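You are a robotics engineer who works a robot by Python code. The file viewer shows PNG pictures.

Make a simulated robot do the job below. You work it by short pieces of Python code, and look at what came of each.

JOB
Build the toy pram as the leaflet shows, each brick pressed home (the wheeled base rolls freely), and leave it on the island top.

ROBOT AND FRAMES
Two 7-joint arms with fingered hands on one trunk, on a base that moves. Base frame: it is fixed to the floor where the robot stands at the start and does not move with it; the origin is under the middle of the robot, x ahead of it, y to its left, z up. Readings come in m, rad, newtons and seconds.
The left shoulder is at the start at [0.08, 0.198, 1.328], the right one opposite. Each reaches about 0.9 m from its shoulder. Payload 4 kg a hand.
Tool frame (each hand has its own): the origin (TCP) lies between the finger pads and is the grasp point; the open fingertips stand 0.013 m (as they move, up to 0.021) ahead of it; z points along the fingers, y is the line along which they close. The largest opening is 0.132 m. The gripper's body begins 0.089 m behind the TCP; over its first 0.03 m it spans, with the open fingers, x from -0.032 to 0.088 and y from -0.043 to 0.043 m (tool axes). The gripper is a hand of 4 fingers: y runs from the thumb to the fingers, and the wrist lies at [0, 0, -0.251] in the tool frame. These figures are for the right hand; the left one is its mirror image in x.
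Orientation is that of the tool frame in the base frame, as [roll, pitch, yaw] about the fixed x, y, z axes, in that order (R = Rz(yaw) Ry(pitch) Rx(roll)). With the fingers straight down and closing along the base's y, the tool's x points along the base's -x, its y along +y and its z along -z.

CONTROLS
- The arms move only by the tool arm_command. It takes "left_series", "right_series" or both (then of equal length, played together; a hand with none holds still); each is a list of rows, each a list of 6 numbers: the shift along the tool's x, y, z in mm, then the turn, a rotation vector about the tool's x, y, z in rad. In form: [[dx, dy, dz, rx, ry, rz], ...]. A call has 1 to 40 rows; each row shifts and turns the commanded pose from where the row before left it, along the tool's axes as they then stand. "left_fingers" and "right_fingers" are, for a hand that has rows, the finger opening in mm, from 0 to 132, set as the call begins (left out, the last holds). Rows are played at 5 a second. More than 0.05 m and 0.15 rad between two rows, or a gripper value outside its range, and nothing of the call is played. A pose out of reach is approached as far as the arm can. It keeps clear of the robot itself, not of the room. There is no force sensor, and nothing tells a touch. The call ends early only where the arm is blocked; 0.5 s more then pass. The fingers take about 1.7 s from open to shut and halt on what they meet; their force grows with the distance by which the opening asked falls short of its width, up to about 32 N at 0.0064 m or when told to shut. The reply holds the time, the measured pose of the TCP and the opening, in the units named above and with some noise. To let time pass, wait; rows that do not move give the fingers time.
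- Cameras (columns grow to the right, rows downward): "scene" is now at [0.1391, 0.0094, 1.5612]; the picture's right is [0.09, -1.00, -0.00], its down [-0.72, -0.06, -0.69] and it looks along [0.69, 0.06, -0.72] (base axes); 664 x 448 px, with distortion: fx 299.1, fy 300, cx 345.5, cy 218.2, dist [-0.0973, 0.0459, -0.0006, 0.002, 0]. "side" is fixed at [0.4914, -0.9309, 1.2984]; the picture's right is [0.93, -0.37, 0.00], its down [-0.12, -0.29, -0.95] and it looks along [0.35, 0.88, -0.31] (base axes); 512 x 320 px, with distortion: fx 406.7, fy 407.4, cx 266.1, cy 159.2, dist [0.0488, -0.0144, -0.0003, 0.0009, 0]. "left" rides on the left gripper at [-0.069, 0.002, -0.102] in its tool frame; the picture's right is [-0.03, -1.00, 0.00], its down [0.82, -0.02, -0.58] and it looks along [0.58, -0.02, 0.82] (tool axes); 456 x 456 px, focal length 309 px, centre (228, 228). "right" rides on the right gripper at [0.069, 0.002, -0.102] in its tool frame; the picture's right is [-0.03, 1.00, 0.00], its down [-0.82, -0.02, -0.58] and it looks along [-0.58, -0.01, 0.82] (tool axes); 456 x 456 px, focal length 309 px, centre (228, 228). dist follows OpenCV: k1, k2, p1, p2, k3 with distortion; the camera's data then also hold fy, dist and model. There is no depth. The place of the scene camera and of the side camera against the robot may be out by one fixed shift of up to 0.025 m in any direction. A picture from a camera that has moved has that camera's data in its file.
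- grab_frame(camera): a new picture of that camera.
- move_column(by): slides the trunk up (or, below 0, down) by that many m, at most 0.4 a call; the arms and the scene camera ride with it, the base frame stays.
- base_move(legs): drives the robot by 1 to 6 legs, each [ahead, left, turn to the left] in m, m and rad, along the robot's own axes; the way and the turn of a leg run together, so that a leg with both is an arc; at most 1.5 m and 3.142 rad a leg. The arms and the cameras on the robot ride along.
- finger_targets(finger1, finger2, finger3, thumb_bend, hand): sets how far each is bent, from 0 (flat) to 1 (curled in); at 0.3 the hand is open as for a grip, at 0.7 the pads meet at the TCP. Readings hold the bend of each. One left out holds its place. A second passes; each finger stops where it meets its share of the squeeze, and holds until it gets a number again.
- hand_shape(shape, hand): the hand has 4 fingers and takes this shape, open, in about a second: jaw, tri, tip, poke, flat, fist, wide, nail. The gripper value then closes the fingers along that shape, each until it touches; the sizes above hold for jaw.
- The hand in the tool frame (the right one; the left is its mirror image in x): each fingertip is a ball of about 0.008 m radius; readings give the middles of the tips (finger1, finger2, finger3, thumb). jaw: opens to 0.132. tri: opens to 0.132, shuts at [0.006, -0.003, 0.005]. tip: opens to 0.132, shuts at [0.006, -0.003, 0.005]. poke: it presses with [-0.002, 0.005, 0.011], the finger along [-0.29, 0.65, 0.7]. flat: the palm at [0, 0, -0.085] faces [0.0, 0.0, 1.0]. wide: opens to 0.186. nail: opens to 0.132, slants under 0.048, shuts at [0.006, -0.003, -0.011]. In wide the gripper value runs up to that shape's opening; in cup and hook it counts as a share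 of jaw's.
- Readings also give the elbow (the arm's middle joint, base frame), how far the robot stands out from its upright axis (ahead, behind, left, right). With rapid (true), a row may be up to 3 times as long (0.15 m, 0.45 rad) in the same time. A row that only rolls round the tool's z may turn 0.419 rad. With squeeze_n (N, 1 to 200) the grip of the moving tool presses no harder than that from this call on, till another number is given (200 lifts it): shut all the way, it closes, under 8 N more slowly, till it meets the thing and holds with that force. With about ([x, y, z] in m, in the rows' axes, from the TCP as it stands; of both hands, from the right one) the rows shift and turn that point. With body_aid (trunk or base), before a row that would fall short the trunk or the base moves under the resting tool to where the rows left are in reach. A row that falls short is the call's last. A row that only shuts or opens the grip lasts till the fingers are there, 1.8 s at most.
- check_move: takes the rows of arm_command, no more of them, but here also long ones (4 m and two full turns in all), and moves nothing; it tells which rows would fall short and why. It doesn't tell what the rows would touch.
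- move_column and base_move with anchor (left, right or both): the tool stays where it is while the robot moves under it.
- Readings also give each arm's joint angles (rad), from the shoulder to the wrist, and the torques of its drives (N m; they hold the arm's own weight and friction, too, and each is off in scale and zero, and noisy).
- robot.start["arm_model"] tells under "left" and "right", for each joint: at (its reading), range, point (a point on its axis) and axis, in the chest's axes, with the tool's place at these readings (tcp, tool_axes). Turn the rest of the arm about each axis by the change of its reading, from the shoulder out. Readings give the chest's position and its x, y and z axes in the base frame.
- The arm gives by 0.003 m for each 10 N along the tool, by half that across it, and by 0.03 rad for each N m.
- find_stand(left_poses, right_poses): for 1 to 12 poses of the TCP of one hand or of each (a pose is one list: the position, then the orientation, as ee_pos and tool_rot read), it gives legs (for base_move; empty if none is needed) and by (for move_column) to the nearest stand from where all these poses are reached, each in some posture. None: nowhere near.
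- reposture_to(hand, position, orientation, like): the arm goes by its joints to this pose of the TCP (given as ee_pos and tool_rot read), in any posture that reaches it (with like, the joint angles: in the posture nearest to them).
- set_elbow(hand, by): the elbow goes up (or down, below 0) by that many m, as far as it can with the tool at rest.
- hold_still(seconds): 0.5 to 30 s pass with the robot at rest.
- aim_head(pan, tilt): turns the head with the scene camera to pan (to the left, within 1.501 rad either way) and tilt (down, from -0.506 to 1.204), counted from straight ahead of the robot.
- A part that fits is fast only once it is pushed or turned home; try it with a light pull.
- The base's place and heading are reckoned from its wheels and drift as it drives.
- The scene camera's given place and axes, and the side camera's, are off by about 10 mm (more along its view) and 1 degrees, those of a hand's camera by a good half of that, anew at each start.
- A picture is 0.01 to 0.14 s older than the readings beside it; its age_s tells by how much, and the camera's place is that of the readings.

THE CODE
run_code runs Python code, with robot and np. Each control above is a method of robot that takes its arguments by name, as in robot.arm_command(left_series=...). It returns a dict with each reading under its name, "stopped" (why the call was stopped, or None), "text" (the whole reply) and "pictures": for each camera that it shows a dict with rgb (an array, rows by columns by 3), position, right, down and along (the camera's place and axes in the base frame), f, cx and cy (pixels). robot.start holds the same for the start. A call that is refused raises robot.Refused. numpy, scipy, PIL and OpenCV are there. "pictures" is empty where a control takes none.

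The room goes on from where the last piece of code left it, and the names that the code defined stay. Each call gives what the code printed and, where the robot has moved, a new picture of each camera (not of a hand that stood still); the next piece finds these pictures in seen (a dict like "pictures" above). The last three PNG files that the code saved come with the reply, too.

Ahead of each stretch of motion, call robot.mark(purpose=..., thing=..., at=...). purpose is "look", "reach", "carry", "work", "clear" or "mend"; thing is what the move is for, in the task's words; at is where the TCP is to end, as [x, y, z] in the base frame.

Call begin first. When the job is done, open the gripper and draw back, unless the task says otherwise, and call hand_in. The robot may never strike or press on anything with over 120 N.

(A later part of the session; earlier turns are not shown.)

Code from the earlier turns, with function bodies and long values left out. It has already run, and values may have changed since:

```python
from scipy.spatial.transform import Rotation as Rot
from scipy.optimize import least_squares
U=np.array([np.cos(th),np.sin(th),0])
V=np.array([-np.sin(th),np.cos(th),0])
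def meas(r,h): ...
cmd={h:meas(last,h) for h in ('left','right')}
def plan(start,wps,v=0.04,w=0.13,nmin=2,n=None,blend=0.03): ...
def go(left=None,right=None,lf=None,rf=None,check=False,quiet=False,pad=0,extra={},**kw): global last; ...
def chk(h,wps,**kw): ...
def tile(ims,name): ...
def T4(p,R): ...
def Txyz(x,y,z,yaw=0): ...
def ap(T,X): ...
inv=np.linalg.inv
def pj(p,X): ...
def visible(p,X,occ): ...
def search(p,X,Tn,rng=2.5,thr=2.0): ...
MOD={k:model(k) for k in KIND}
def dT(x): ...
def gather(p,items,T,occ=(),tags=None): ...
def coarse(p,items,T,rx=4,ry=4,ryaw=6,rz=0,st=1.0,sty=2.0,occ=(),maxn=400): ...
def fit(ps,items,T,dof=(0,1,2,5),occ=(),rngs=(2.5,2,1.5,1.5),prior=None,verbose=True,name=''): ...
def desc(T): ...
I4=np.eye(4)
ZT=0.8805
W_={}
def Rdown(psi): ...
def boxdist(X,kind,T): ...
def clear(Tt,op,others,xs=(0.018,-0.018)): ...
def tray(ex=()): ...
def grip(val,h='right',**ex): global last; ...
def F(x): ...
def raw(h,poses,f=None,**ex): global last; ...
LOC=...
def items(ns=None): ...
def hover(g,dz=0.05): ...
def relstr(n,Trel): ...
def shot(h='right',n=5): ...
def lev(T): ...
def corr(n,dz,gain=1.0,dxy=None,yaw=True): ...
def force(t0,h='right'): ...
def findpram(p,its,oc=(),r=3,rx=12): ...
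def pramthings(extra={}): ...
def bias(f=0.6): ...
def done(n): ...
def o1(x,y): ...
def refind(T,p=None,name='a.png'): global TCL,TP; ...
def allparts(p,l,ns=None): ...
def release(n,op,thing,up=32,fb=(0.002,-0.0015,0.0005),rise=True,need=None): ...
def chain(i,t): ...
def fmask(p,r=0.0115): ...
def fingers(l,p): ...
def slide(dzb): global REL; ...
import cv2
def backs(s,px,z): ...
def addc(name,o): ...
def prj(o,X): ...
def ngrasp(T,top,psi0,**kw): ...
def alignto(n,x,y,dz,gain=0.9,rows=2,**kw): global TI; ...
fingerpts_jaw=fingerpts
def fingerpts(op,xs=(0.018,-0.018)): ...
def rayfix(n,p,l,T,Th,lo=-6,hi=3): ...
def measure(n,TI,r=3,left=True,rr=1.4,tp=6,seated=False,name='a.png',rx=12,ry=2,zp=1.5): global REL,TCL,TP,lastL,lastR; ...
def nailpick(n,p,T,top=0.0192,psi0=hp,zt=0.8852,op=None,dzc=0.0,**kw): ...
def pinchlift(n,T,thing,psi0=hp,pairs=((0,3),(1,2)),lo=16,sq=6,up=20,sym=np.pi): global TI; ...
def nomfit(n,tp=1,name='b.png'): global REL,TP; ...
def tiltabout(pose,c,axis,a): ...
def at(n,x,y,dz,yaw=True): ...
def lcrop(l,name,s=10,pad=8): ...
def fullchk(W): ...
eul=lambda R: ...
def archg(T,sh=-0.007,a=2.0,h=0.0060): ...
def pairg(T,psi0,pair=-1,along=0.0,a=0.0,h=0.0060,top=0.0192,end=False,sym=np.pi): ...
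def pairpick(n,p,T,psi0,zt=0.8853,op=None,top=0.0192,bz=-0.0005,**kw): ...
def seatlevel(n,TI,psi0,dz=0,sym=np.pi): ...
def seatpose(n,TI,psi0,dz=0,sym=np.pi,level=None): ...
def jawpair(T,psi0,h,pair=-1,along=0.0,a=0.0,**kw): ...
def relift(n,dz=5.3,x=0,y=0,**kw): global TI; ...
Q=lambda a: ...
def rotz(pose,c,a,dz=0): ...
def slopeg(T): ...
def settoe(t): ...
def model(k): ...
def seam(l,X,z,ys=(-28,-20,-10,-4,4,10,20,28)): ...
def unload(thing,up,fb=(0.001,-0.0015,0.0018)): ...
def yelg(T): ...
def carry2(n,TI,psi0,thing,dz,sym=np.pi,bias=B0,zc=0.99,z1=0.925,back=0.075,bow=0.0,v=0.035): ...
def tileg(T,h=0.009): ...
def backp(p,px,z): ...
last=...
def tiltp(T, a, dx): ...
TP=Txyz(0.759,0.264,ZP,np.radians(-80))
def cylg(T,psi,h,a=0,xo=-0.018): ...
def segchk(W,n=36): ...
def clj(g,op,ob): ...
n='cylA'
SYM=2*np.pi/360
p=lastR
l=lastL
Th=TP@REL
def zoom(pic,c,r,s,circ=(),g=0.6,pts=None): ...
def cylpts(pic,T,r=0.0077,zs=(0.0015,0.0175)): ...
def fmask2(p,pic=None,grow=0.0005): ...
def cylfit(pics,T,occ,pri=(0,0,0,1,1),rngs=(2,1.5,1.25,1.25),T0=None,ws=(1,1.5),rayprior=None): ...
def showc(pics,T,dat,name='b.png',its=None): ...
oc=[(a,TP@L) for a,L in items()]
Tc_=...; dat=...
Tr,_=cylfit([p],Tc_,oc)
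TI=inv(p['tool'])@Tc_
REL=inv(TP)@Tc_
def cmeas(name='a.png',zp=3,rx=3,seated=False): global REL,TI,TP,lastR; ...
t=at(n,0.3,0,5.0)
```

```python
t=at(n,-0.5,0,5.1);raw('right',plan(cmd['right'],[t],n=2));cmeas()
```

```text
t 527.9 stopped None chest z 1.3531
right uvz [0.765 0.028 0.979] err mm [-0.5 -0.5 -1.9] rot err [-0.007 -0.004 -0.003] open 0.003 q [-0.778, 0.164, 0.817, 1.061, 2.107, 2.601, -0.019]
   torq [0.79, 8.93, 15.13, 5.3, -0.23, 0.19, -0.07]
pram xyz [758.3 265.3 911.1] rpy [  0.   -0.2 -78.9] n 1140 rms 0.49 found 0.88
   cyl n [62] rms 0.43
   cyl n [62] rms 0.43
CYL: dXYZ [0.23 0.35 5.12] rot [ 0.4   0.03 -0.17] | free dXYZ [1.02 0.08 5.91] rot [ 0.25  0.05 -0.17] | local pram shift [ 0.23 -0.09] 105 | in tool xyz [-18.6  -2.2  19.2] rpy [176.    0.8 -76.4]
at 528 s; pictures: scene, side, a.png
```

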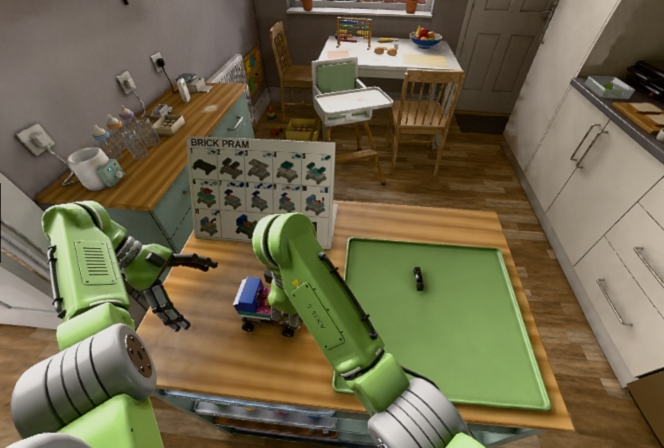

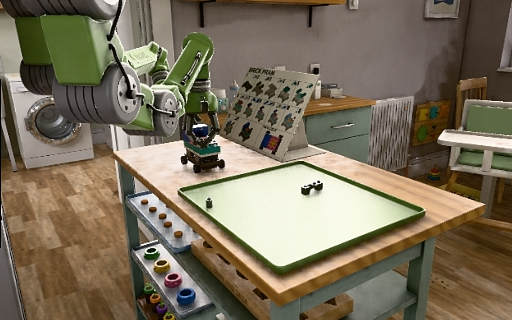

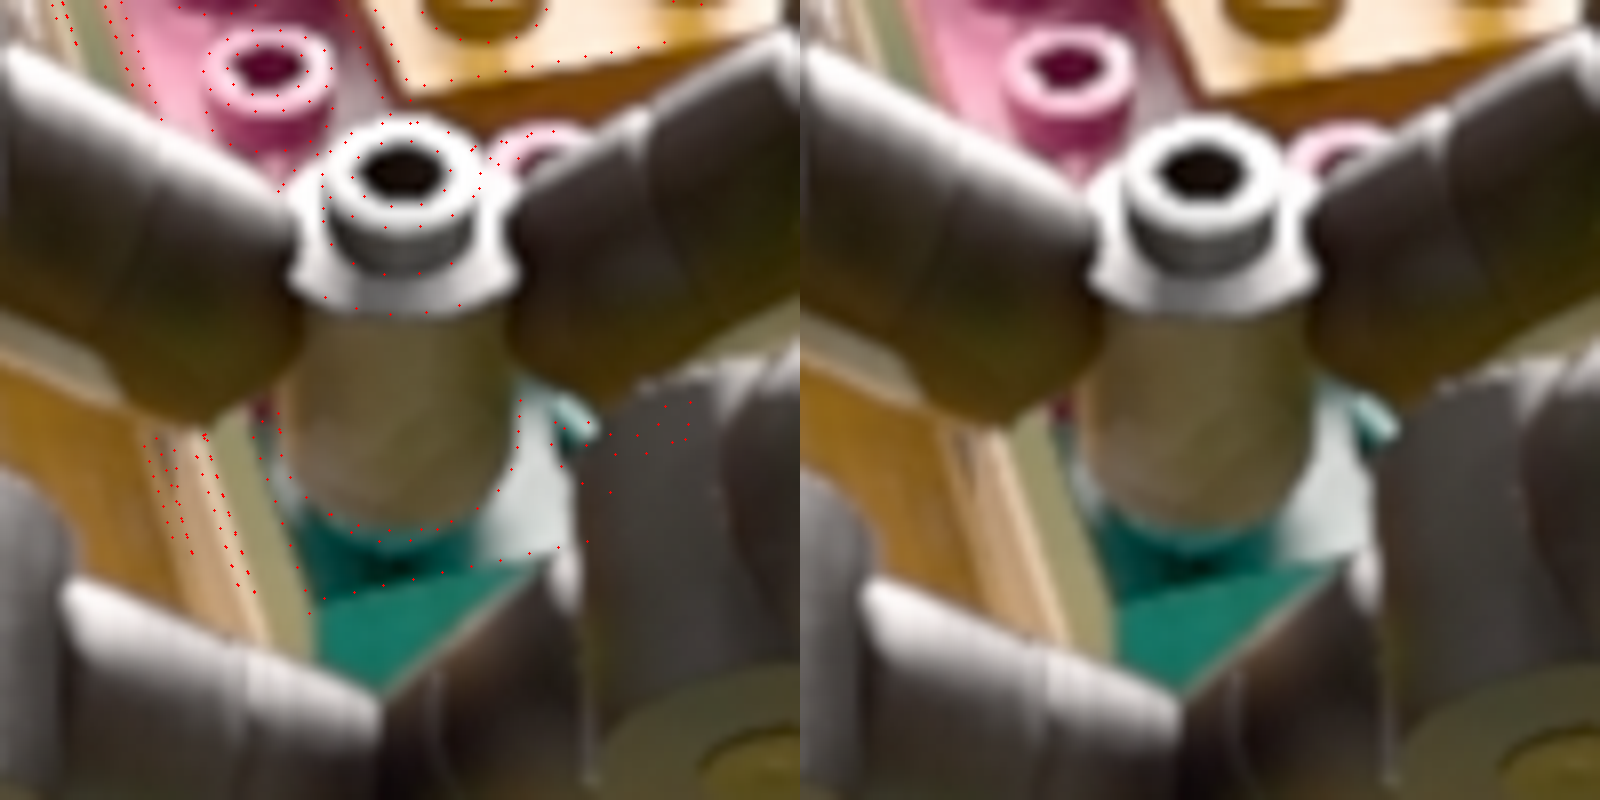

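```python
robot.mark(purpose='work',thing='black round brick',at=F(corr(n,0)[0]));T0=list(last['right_joint torques'])
raw('right',[at(n,-0.2,0.1,d) for d in (3.6,1.8,0,-1.5,-2.8)]);print('F',force(T0),last['right_fingertips']);cmeas(zp=2)
```

```text
t 529.4 stopped None chest z 1.3532
right uvz [0.765 0.031 0.974] err mm [-0.4  2.4  0.6] rot err [-0.    -0.006 -0.003] open 0.0037 q [-0.777, 0.169, 0.787, 1.08, 2.133, 2.571, 0.003]
   torq [0.98, 7.15, 11.62, 3.55, -0.7, -0.12, -0.1]
F 5.494459948411134 [[0.0175, 0.004, 0.004], [-0.0177, 0.0106, 0.0041], [-0.0177, -0.0154, 0.0035], [0.0189, -0.0036, 0.0043]]
pram xyz [758.1 269.4 911.1] rpy [  0.   -0.2 -78.7] n 1207 rms 0.48 found 0.89
   cyl n [65] rms 0.50
   cyl n [64] rms 0.47
CYL: dXYZ [-0.25  0.56 -0.01] rot [ 0.28  0.48 -0.38] | free dXYZ [0.19 0.32 0.43] rot [ 0.01  0.56 -0.38] | local pram shift [ 0.06 -0.03] 132 | in tool xyz [-19.7  -2.5  19.3] rpy [176.    0.5 -76.3]
at 529 s; pictures: scene, right, side, a.png
```

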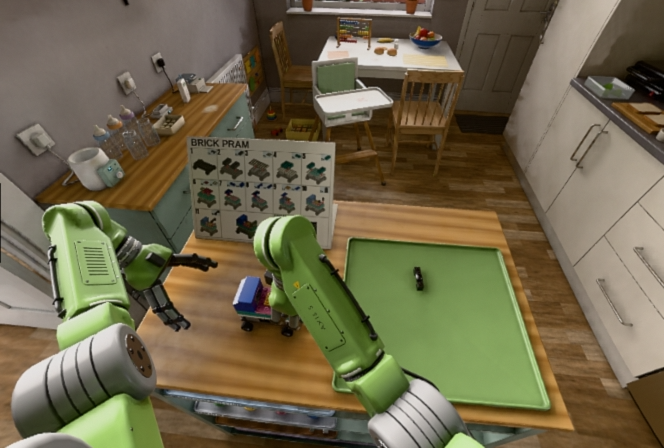

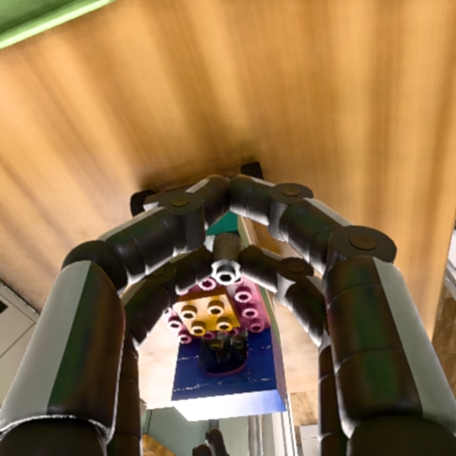

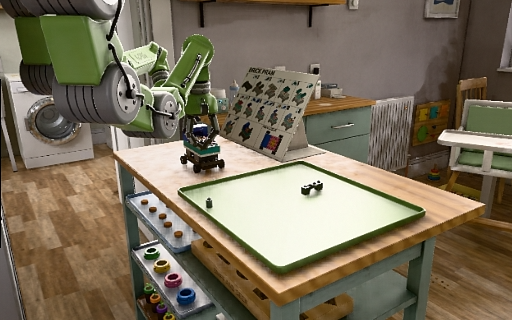

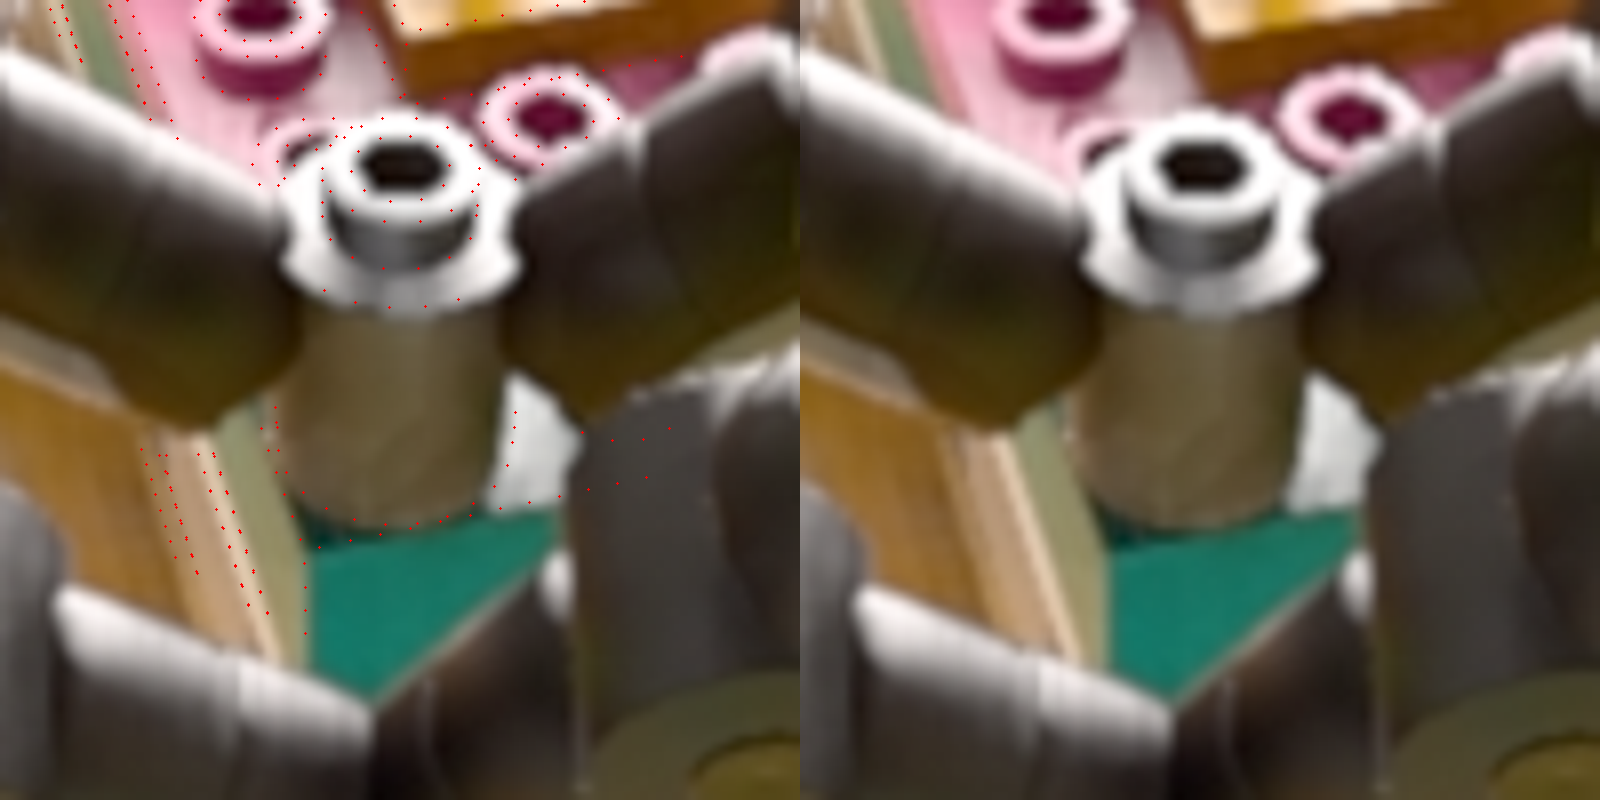

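```python
p0,R0=cmd['right'];robot.mark(purpose='clear',thing='black round brick',at=F(p0+[0,0,0.03]))
raw('right',[(p0+[0,0,0.0015]+V*0.001,R0),(p0+[0,0,0.0028]+V*0.0015,R0),(p0+[0,0,0.0032]+V*0.0015,R0)],f=30);tp_=np.array(last['right_fingertips'])*1000;print(tp_)
cmeas(zp=0.5,seated=True)
```

```text
t 530.4 stopped None chest z 1.3538
right uvz [0.764 0.032 0.974] err mm [-1.   1.5 -1.9] rot err [-0.006 -0.004 -0.002] open 0.0303 q [-0.784, 0.173, 0.791, 1.07, 2.122, 2.58, 0.003]
   torq [0.91, 9.42, 15.85, 5.05, -0.29, 0.12, -0.09]
[[ 18.3  22.4   5.4]
 [-18.   24.3   5.5]
 [-18.1 -23.8   4.8]
 [ 19.3 -23.3   5.2]]
pram xyz [758.6 269.2 912.4] rpy [  0.   -0.3 -78.7] n 1854 rms 0.48 found 0.89
   cyl n [94] rms 0.45
   cyl n [94] rms 0.42
CYL: dXYZ [ 0.22 -0.2   0.26] rot [-0.82  0.34 -0.  ] | free dXYZ [ 0.3  -0.28  0.36] rot [-1.01  0.38  0.  ] | local pram shift [ 0.05 -0.01] 333 | in tool xyz [-18.7  -3.3  18.1] rpy [175.5  -0.4 -76.6]
at 530 s; pictures: scene, right, side, a.png
```

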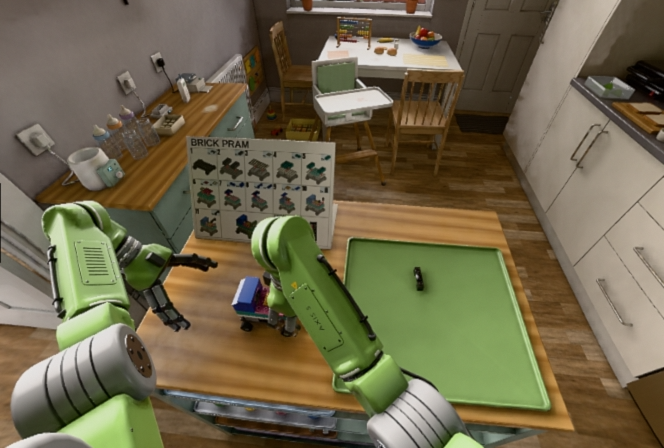

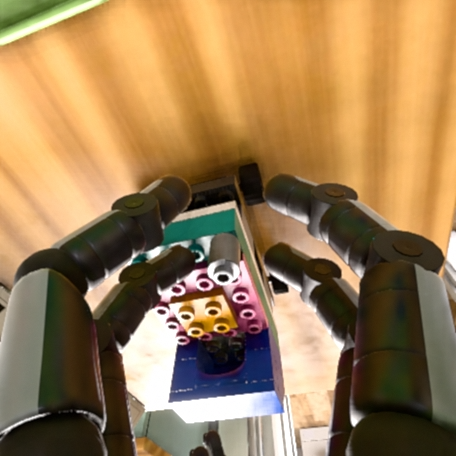

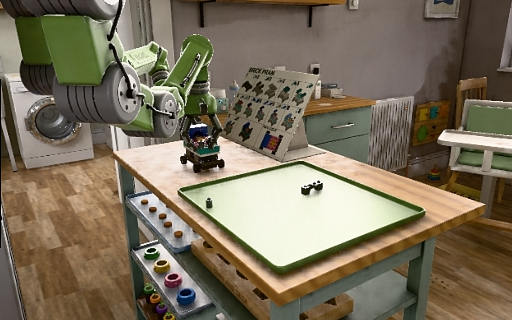

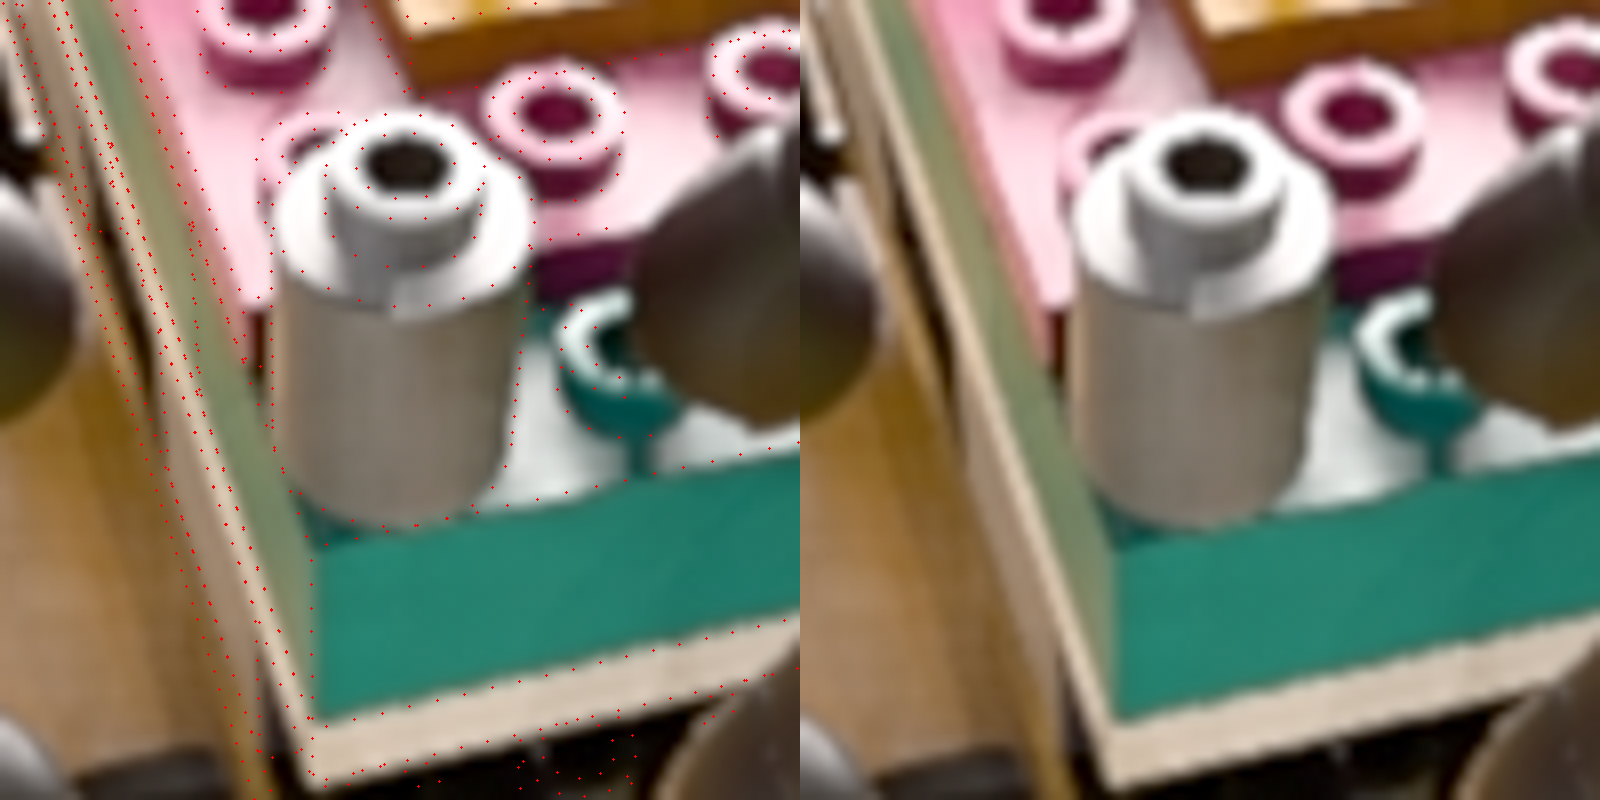

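```python
done(n);n='cylB';PSI=np.radians(145)
g=cylg(W_[n],PSI,0.0150,0);hv=hover(g,0.026);p0,R0=cmd['right']
a=(p0+[0,0,0.018]-V*0.012,R0);m=(np.r_[(p0*0.55+g[0]*0.45)[:2],0.975]+U*0.012,Rdown(np.radians(108)))
W=[a,m,hv];print(chk('right',W+[g],blend=0.015))
ob={**tray(),**pramthings()};pl=plan(cmd['right'],W,n=40,blend=0.015);cl=[clear(T4(*q),0.030,ob)[0] for q in pl];print(min(cl),cl[:8])
P,Rr=fingerpts_jaw(0.030);X=ap(T4(*g),P);print([(round(x@U-r,4),round(x[2]-r-ZT,4)) for x,r in zip(X,Rr) if x@U-r<0.66])
```

```text
built ['base', 'greyA', 'greyB', 'w44a', 'w44b', 'tealD', 'tealB', 'tealA', 'tealC', 'pink', 'w22', 'b13a', 'b13b', 'b12', 'barch', 'slope', 'yel', 'tile', 'cylA']
(13, 'every row is in reach')
(5.8, 'cylA') [(5.8, 'cylA'), (9.7, 'cylA'), (14.6, 'cylA'), (18.0, 'cylA'), (20.2, 'cylA'), (23.0, 'cylA'), (26.2, 'cylA'), (29.7, 'cylA')]
[(np.float64(0.6482), np.float64(0.0067)), (np.float64(0.6455), np.float64(0.0092)), (np.float64(0.6429), np.float64(0.0118)), (np.float64(0.6398), np.float64(0.0148)), (np.float64(0.6366), np.float64(0.0179)), (np.float64(0.6349), np.float64(0.0293))]
at 530 s; pictures: scene, side
```

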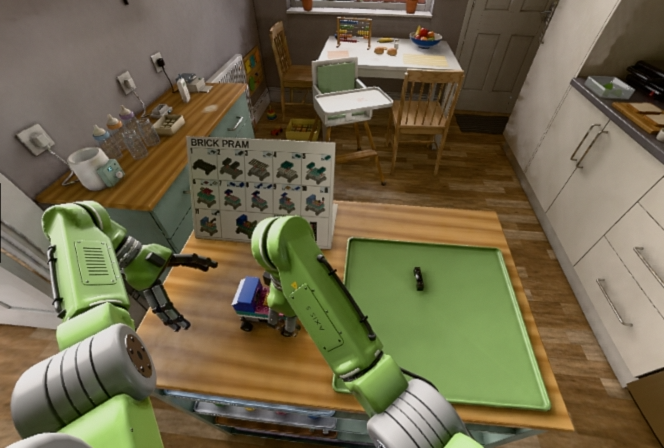

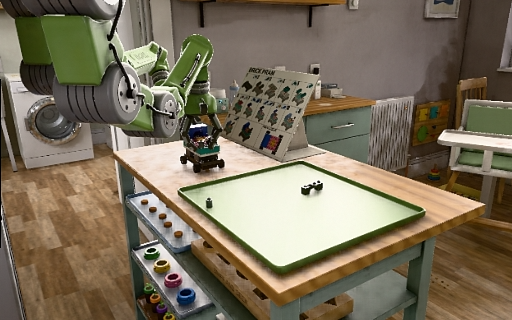

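```python
PSI=np.radians(150);g=cylg(W_[n],PSI,0.0150,0);hv=hover(g,0.026);W=[a,m,hv];c=chk('right',W+[g],blend=0.015);print(c)
if 'every' in c[1]:
    robot.mark(purpose='reach',thing='second round brick',at=F(g[0]));go(right=W,blend=0.015)
    p=shot();p['mask']=fmask2(p);k=[('cyl',I4)];T=W_[n].copy();T[2,3]=0.8855
    T=coarse(p,k,T,7,7,0,0,.7,1);T,dat=cylfit([p],T,[],pri=(0,0,3,3,3));Tq,_=cylfit([p],T,[],pri=(0,0,0,3,3));print(desc(T),'| free',desc(Tq),'| was',desc(W_[n]))
    zoom(p,T[:3,3]+[0,0,0.01],40,10,pts=ap(T,dat[0][1]),g=0.8).save('a.png')
```

```text
(13, 'every row is in reach')
t 533.5 stopped None chest z 1.3529
right uvz [ 0.683 -0.203  0.93 ] err mm [-1.9 -0.2 -1.2] rot err [-0.002  0.     0.002] open 0.0301 q [-0.421, -0.853, 1.415, 1.326, 2.217, 2.419, -1.566]
   cyl n [98] rms 0.42
   cyl n [98] rms 0.42
xyz [695.4 -51.3 885.5] rpy [ -0.   -0.  -77.3] | free xyz [695.5 -51.3 885.6] rpy [ -0.   -0.  -77.3] | was xyz [695.3 -50.2 884.9] rpy [  0.    0.  -77.3]
at 533 s; pictures: scene, right, side, a.png
```

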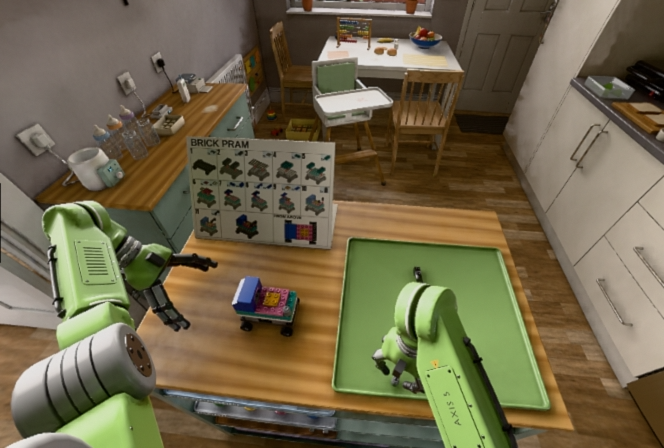

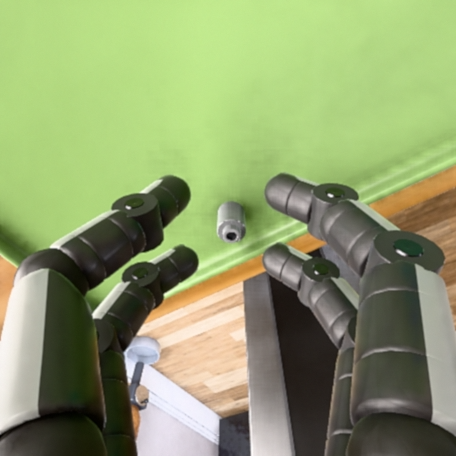

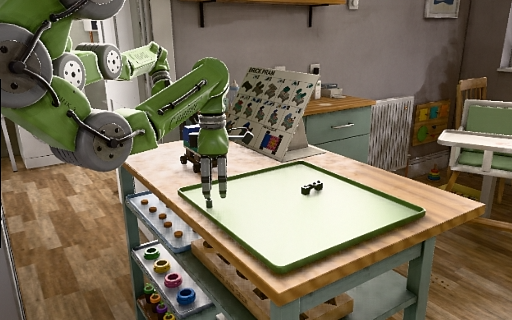

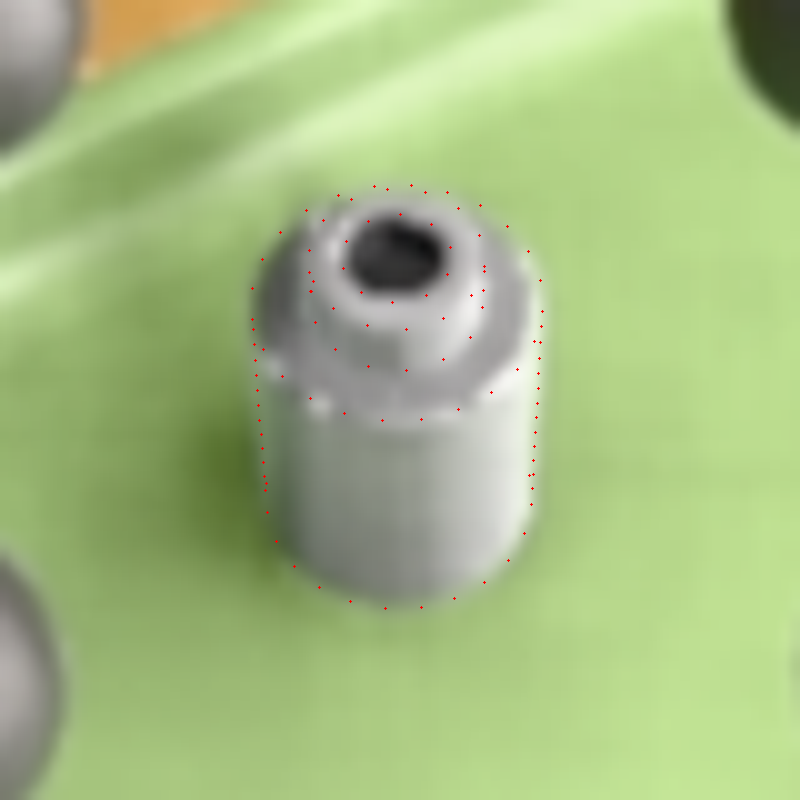

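```python
W_[n]=T;g=cylg(T,PSI,0.0153,0);b=bias(0.7)
raw('right',plan(cmd['right'],[(g[0]+b,g[1])],v=0.012))
p=shot();p['mask']=fmask2(p);T2,dat=cylfit([p],coarse(p,k,T,2,2,0,0,.5,1),[],pri=(0,0,1,3,3));Ti=inv(p['tool'])@T2;print(desc(T2),'in tool',desc(Ti),last['right_fingertips'])
e=(Ti@[0,0,0.015,1])[:3]*1e3;print(e)
if abs(e[0]+18)<1.6 and abs(e[1])<3 and 18.3<Ti[2,3]*1e3<21:
    grip(0,squeeze_n=13)
    p=shot();p['mask']=fmask2(p,grow=0.0003);T3,dat=cylfit([p],coarse(p,k,T2,2,2,0,0,.5,1),[],pri=(0,0,2,1,1));TI=inv(p['tool'])@T3;print('held',desc(T3),'in tool',desc(TI))
    zoom(p,T3[:3,3]+[0,0,0.01],45,9,pts=ap(T3,dat[0][1]),g=0.8).save('a.png')
```

```text
t 534.8 stopped None chest z 1.3529
right uvz [ 0.687 -0.202  0.905] err mm [ 0.3  1.9 -1.4] rot err [-0.002  0.     0.   ] open 0.0301 q [-0.415, -0.808, 1.321, 1.33, 2.274, 2.337, -1.511]
   torq [0.73, 1.89, 13.42, 5.4, -0.16, 0.01, -0.04]
   cyl n [98] rms 0.39
xyz [697.2 -48.9 885.8] rpy [ -0.1  -0.  -77.3] in tool xyz [-18.   -0.2  19. ] rpy [180.   -0.1  59.3] [[0.0183, 0.0224, 0.0054], [-0.019, 0.0228, 0.0048], [-0.018, -0.0232, 0.0051], [0.0193, -0.0233, 0.0052]]
[-17.947  -0.236   3.999]
t 536.5 stopped None chest z 1.3529
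right uvz [ 0.687 -0.202  0.905] err mm [ 0.3  1.9 -1.3] rot err [-0.002 -0.     0.   ] open 0.0012 q [-0.415, -0.808, 1.321, 1.332, 2.274, 2.337, -1.511]
[[0.0176, 0.0077, 0.0054], [-0.0179, 0.0126, 0.0055], [-0.0184, -0.0125, 0.0041], [0.0184, -0.004, 0.0041]] [0.71, 0.67, 0.67, 0.7]
   cyl n [65] rms 0.48
held xyz [696.6 -48.2 885.8] rpy [ -0.1   0.  -77.3] in tool xyz [-18.8  -0.8  19.1] rpy [179.9  -0.1  59.3]
at 536 s; pictures: scene, right, side, a.png
```

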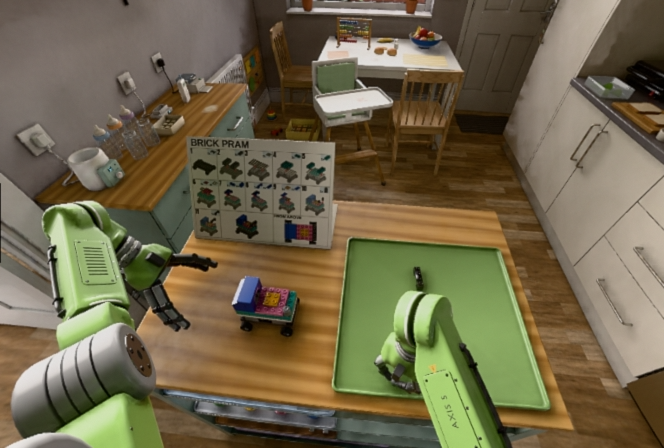

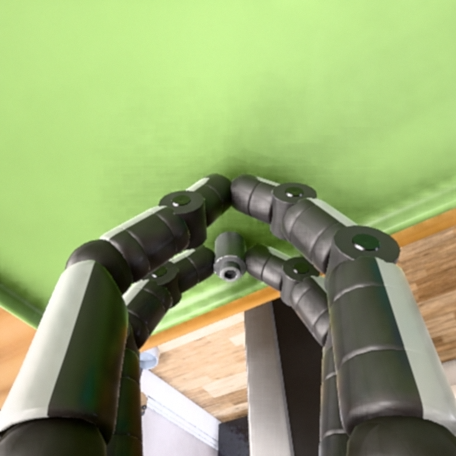

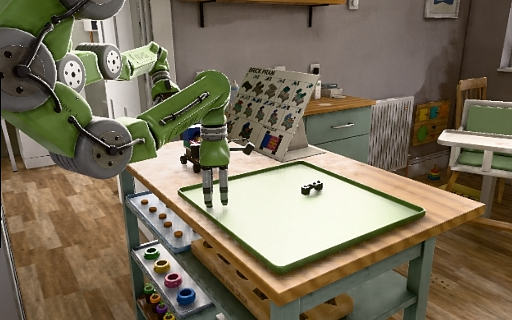

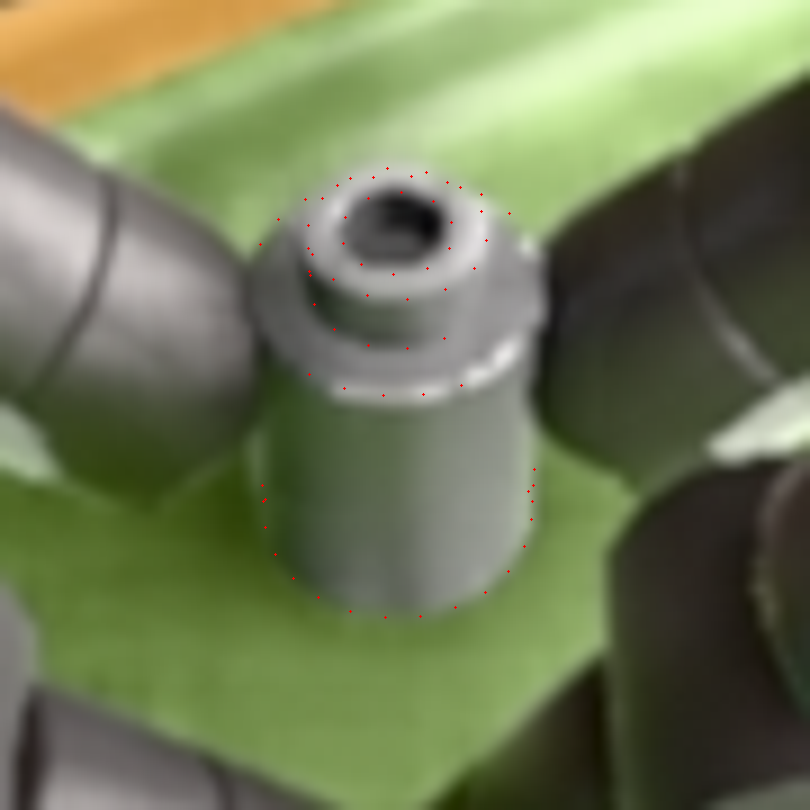

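```python
t=seatpose(n,TI,np.radians(116),0.009,SYM);t=(t[0]+np.array([0.0012,-0.0005,0.0015])+TP[:3,0]*0.0005,t[1]);p0,R0=cmd['right']
a=(t[0]+TP[:3,0]*0.03+[0,0,0.016],t[1]);b_=(t[0]+TP[:3,0]*0.002+[0,0,0.011],t[1])
m=(np.r_[(p0*0.5+a[0]*0.5)[:2],0.965]+U*0.01,Rdown(np.radians(132)))
W=[(p0+[0,0,0.022]+U*0.003,R0),m,a,b_,t];kw=dict(v=0.032,blend=0.012);c=chk('right',W,**kw);print(c)
pl=plan(cmd['right'],W,n=40,**kw);ob={**tray([n]),**pramthings()};cl=min(clear(T4(*q),0.010,ob)[0] for q in pl)
C=np.array([[0.008*np.cos(x),0.008*np.sin(x),0] for x in np.linspace(0,6.28,12)]);cp=min(min(float(boxdist(ap(T4(*q)@TI,C),k_,T_).min()) for k_,T_ in ob.values()) for q in pl);print(cl,cp)
if 'every' in c[1] and cl[0]>4 and cp>0.002:
    robot.mark(purpose='carry',thing='second round brick',at=F(t[0]-[0,0,0.009]));go(right=W,**kw);print(last['right_fingertips']);cmeas(rx=5)
```

```text
(12, 'every row is in reach')
(10.9, 'pink') 0.004377679319556485
t 539.4 stopped None chest z 1.3501
right uvz [0.828 0.033 0.985] err mm [-2.3  1.8 -2.3] rot err [-0.002  0.     0.003] open 0.002 q [-0.717, 0.452, 0.749, 0.702, 2.19, 2.45, -0.696]
[[0.0184, 0.0072, 0.0042], [-0.0179, 0.0126, 0.0055], [-0.018, -0.0129, 0.0044], [0.0192, -0.0041, 0.0041]]
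pram xyz [756.7 270.4 911.5] rpy [  0.4   0.1 -78.7] n 1010 rms 0.48 found 0.88
   cyl n [65] rms 0.47
   cyl n [64] rms 0.44
CYL: dXYZ [0.17 1.1  9.39] rot [-0.83 -0.33  0.17] | free dXYZ [ 0.97  1.43 10.41] rot [-1.07 -0.27  0.17] | local pram shift [0.4  0.02] 111 | in tool xyz [-18.9  -0.9  19. ] rpy [179.7   0.2  59.3]
at 539 s; pictures: scene, right, side, a.png
```

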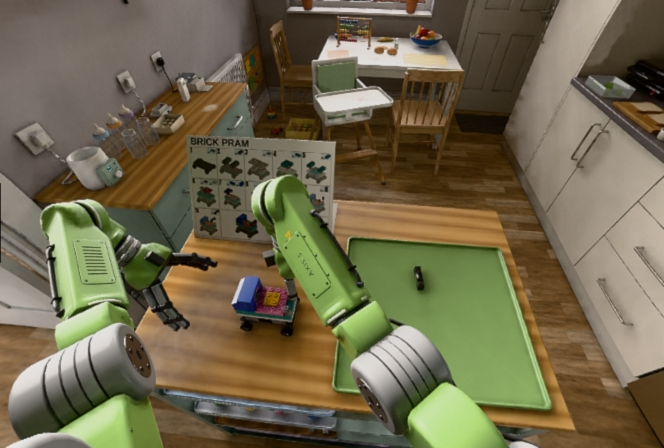

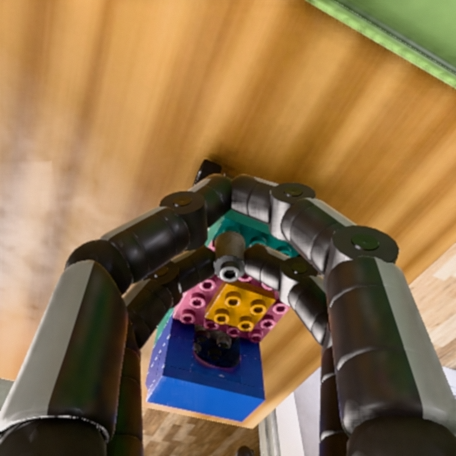

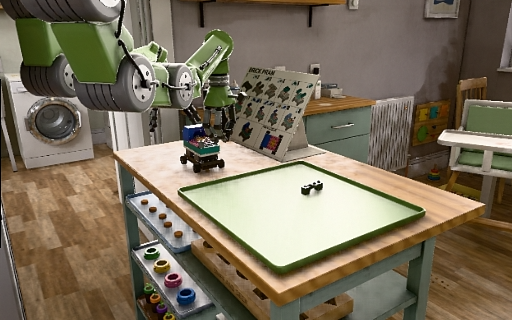

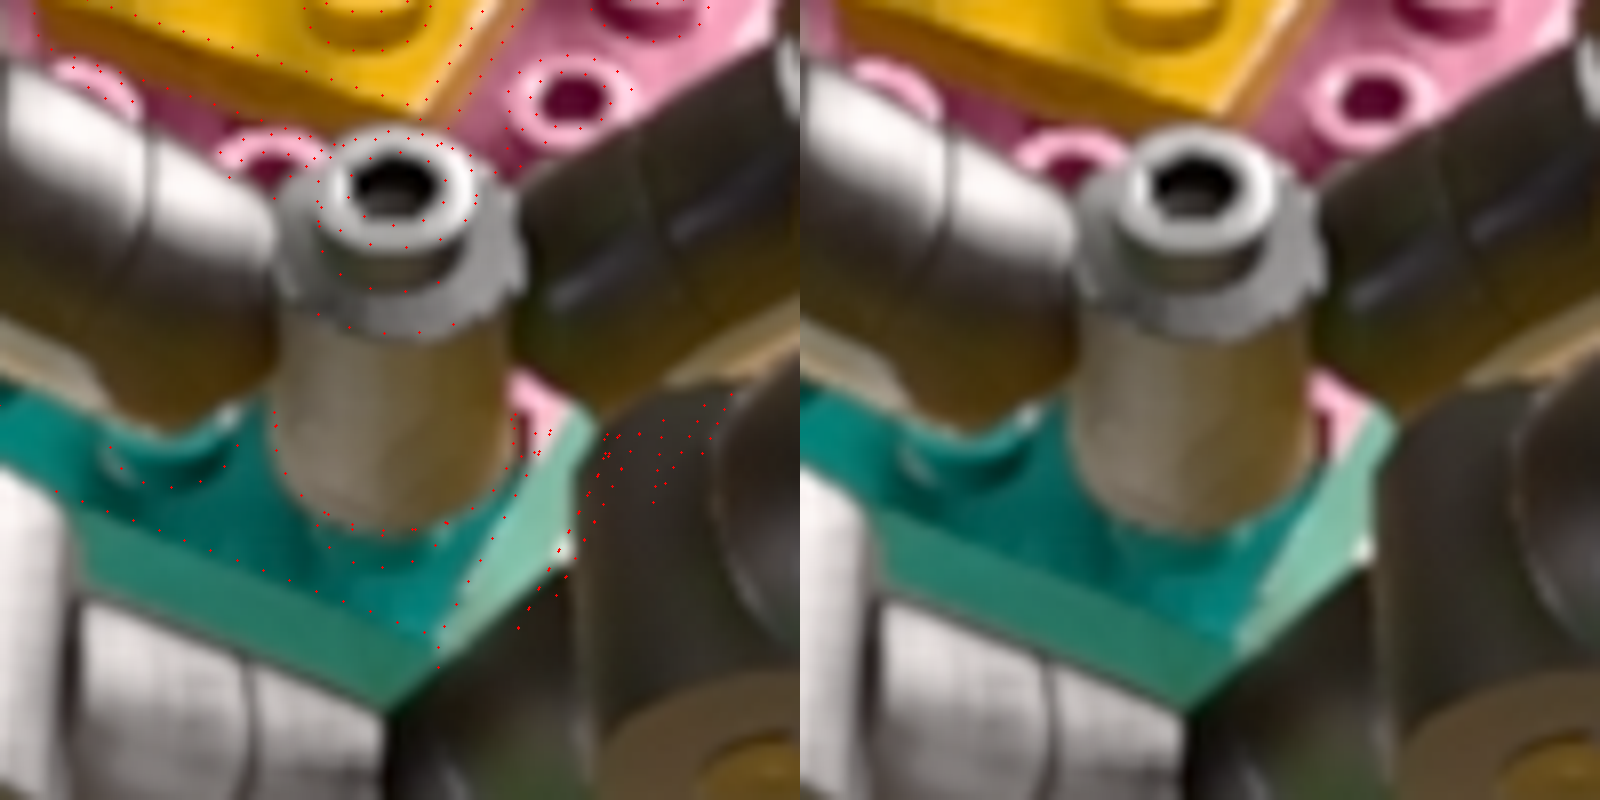

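```python
raw('right',[at(n,0.7,0.3,7.8),at(n,0.7,0.1,6.3),at(n,0.6,0.1,5.0)]);cmeas()
```

```text
t 540.4 stopped None chest z 1.3501
right uvz [0.827 0.033 0.98 ] err mm [-1.9  1.6 -2.8] rot err [-0.003  0.001  0.005] open 0.002 q [-0.717, 0.44, 0.744, 0.716, 2.199, 2.44, -0.688]
   torq [0.87, 11.89, 16.48, 5.04, -0.2, 0.1, -0.04]
pram xyz [756.7 270.2 911.3] rpy [  0.2  -0.  -78.6] n 1026 rms 0.47 found 0.89
   cyl n [64] rms 0.49
   cyl n [63] rms 0.47
CYL: dXYZ [0.89 0.11 4.74] rot [-0.89 -0.32  0.22] | free dXYZ [2.15 0.68 6.37] rot [-1.02 -0.14  0.21] | local pram shift [0.21 0.04] 131 | in tool xyz [-18.9  -0.8  18.9] rpy [179.5   0.4  59.3]
at 540 s; pictures: scene, right, side, a.png
```

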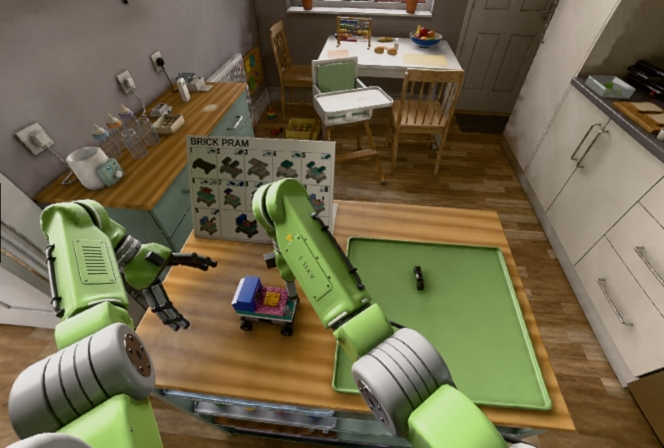

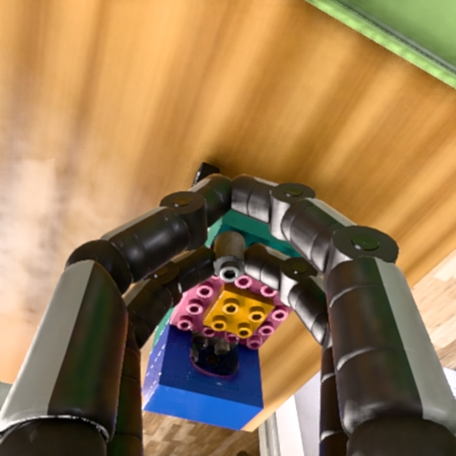

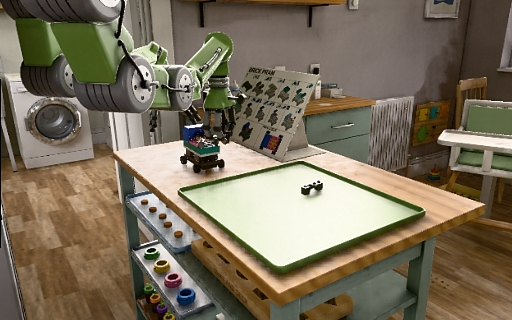

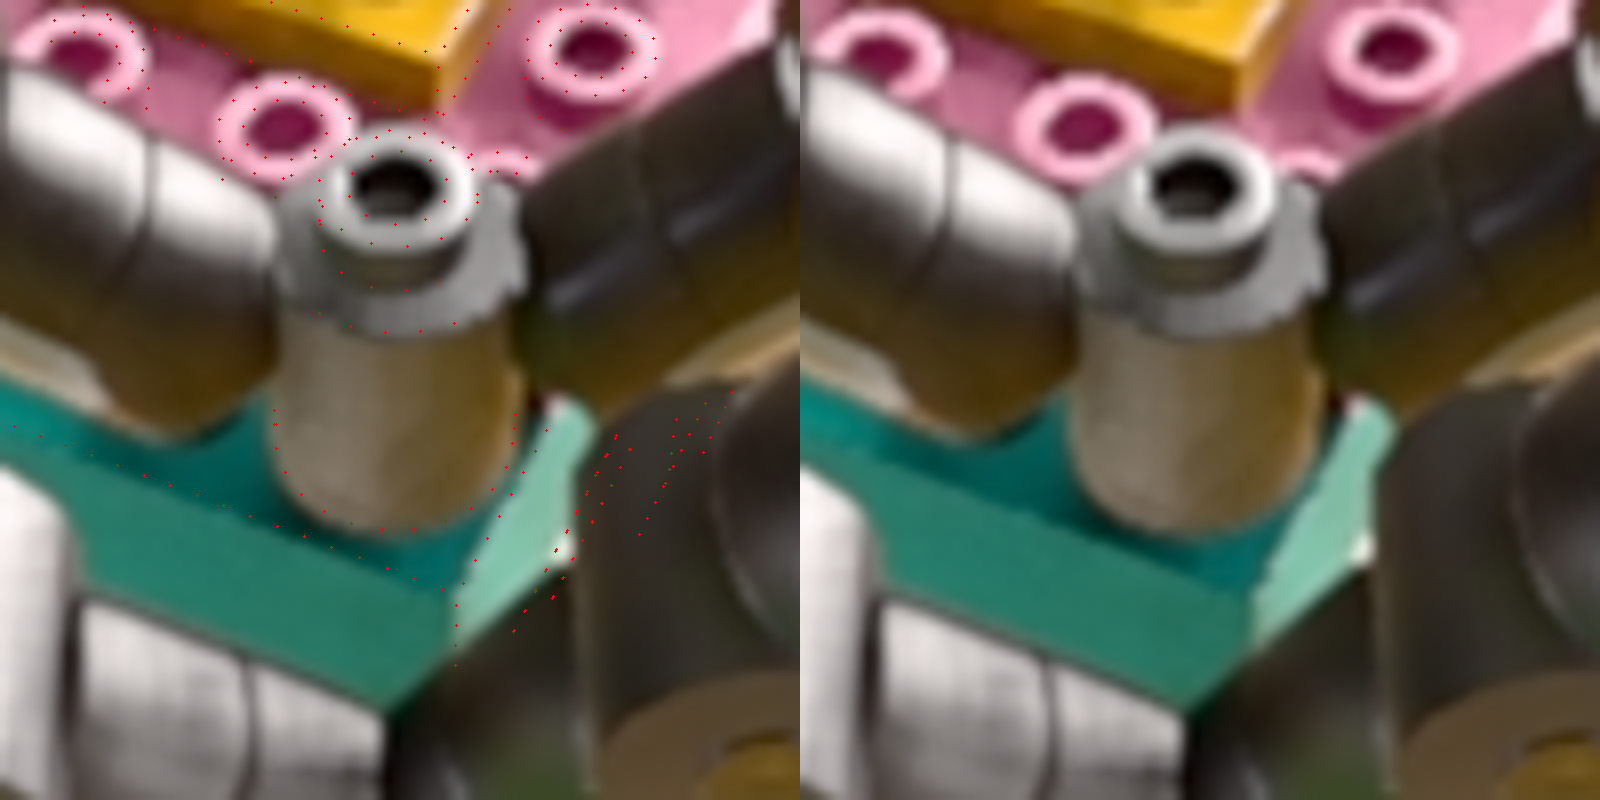

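```python
t=at(n,-0.8,0.0,4.8);raw('right',plan(cmd['right'],[t],n=2));cmeas()
```

```text
t 541.2 stopped None chest z 1.3501
right uvz [0.828 0.034 0.98 ] err mm [-0.7  1.6 -2.9] rot err [-0.003  0.001  0.005] open 0.002 q [-0.719, 0.449, 0.735, 0.712, 2.203, 2.436, -0.684]
   torq [0.62, 11.45, 16.3, 5.19, -0.27, 0.1, -0.02]
pram xyz [757.1 271.2 911.1] rpy [  0.2  -0.  -78.6] n 1042 rms 0.47 found 0.89
   cyl n [64] rms 0.51
   cyl n [64] rms 0.51
CYL: dXYZ [0.48 0.66 4.9 ] rot [-1.07 -0.42  0.18] | free dXYZ [1.6  1.15 6.31] rot [-1.09 -0.27  0.18] | local pram shift [0.22 0.04] 132 | in tool xyz [-18.8  -0.8  18.8] rpy [179.4   0.5  59.3]
at 541 s; pictures: scene, side, a.png
```

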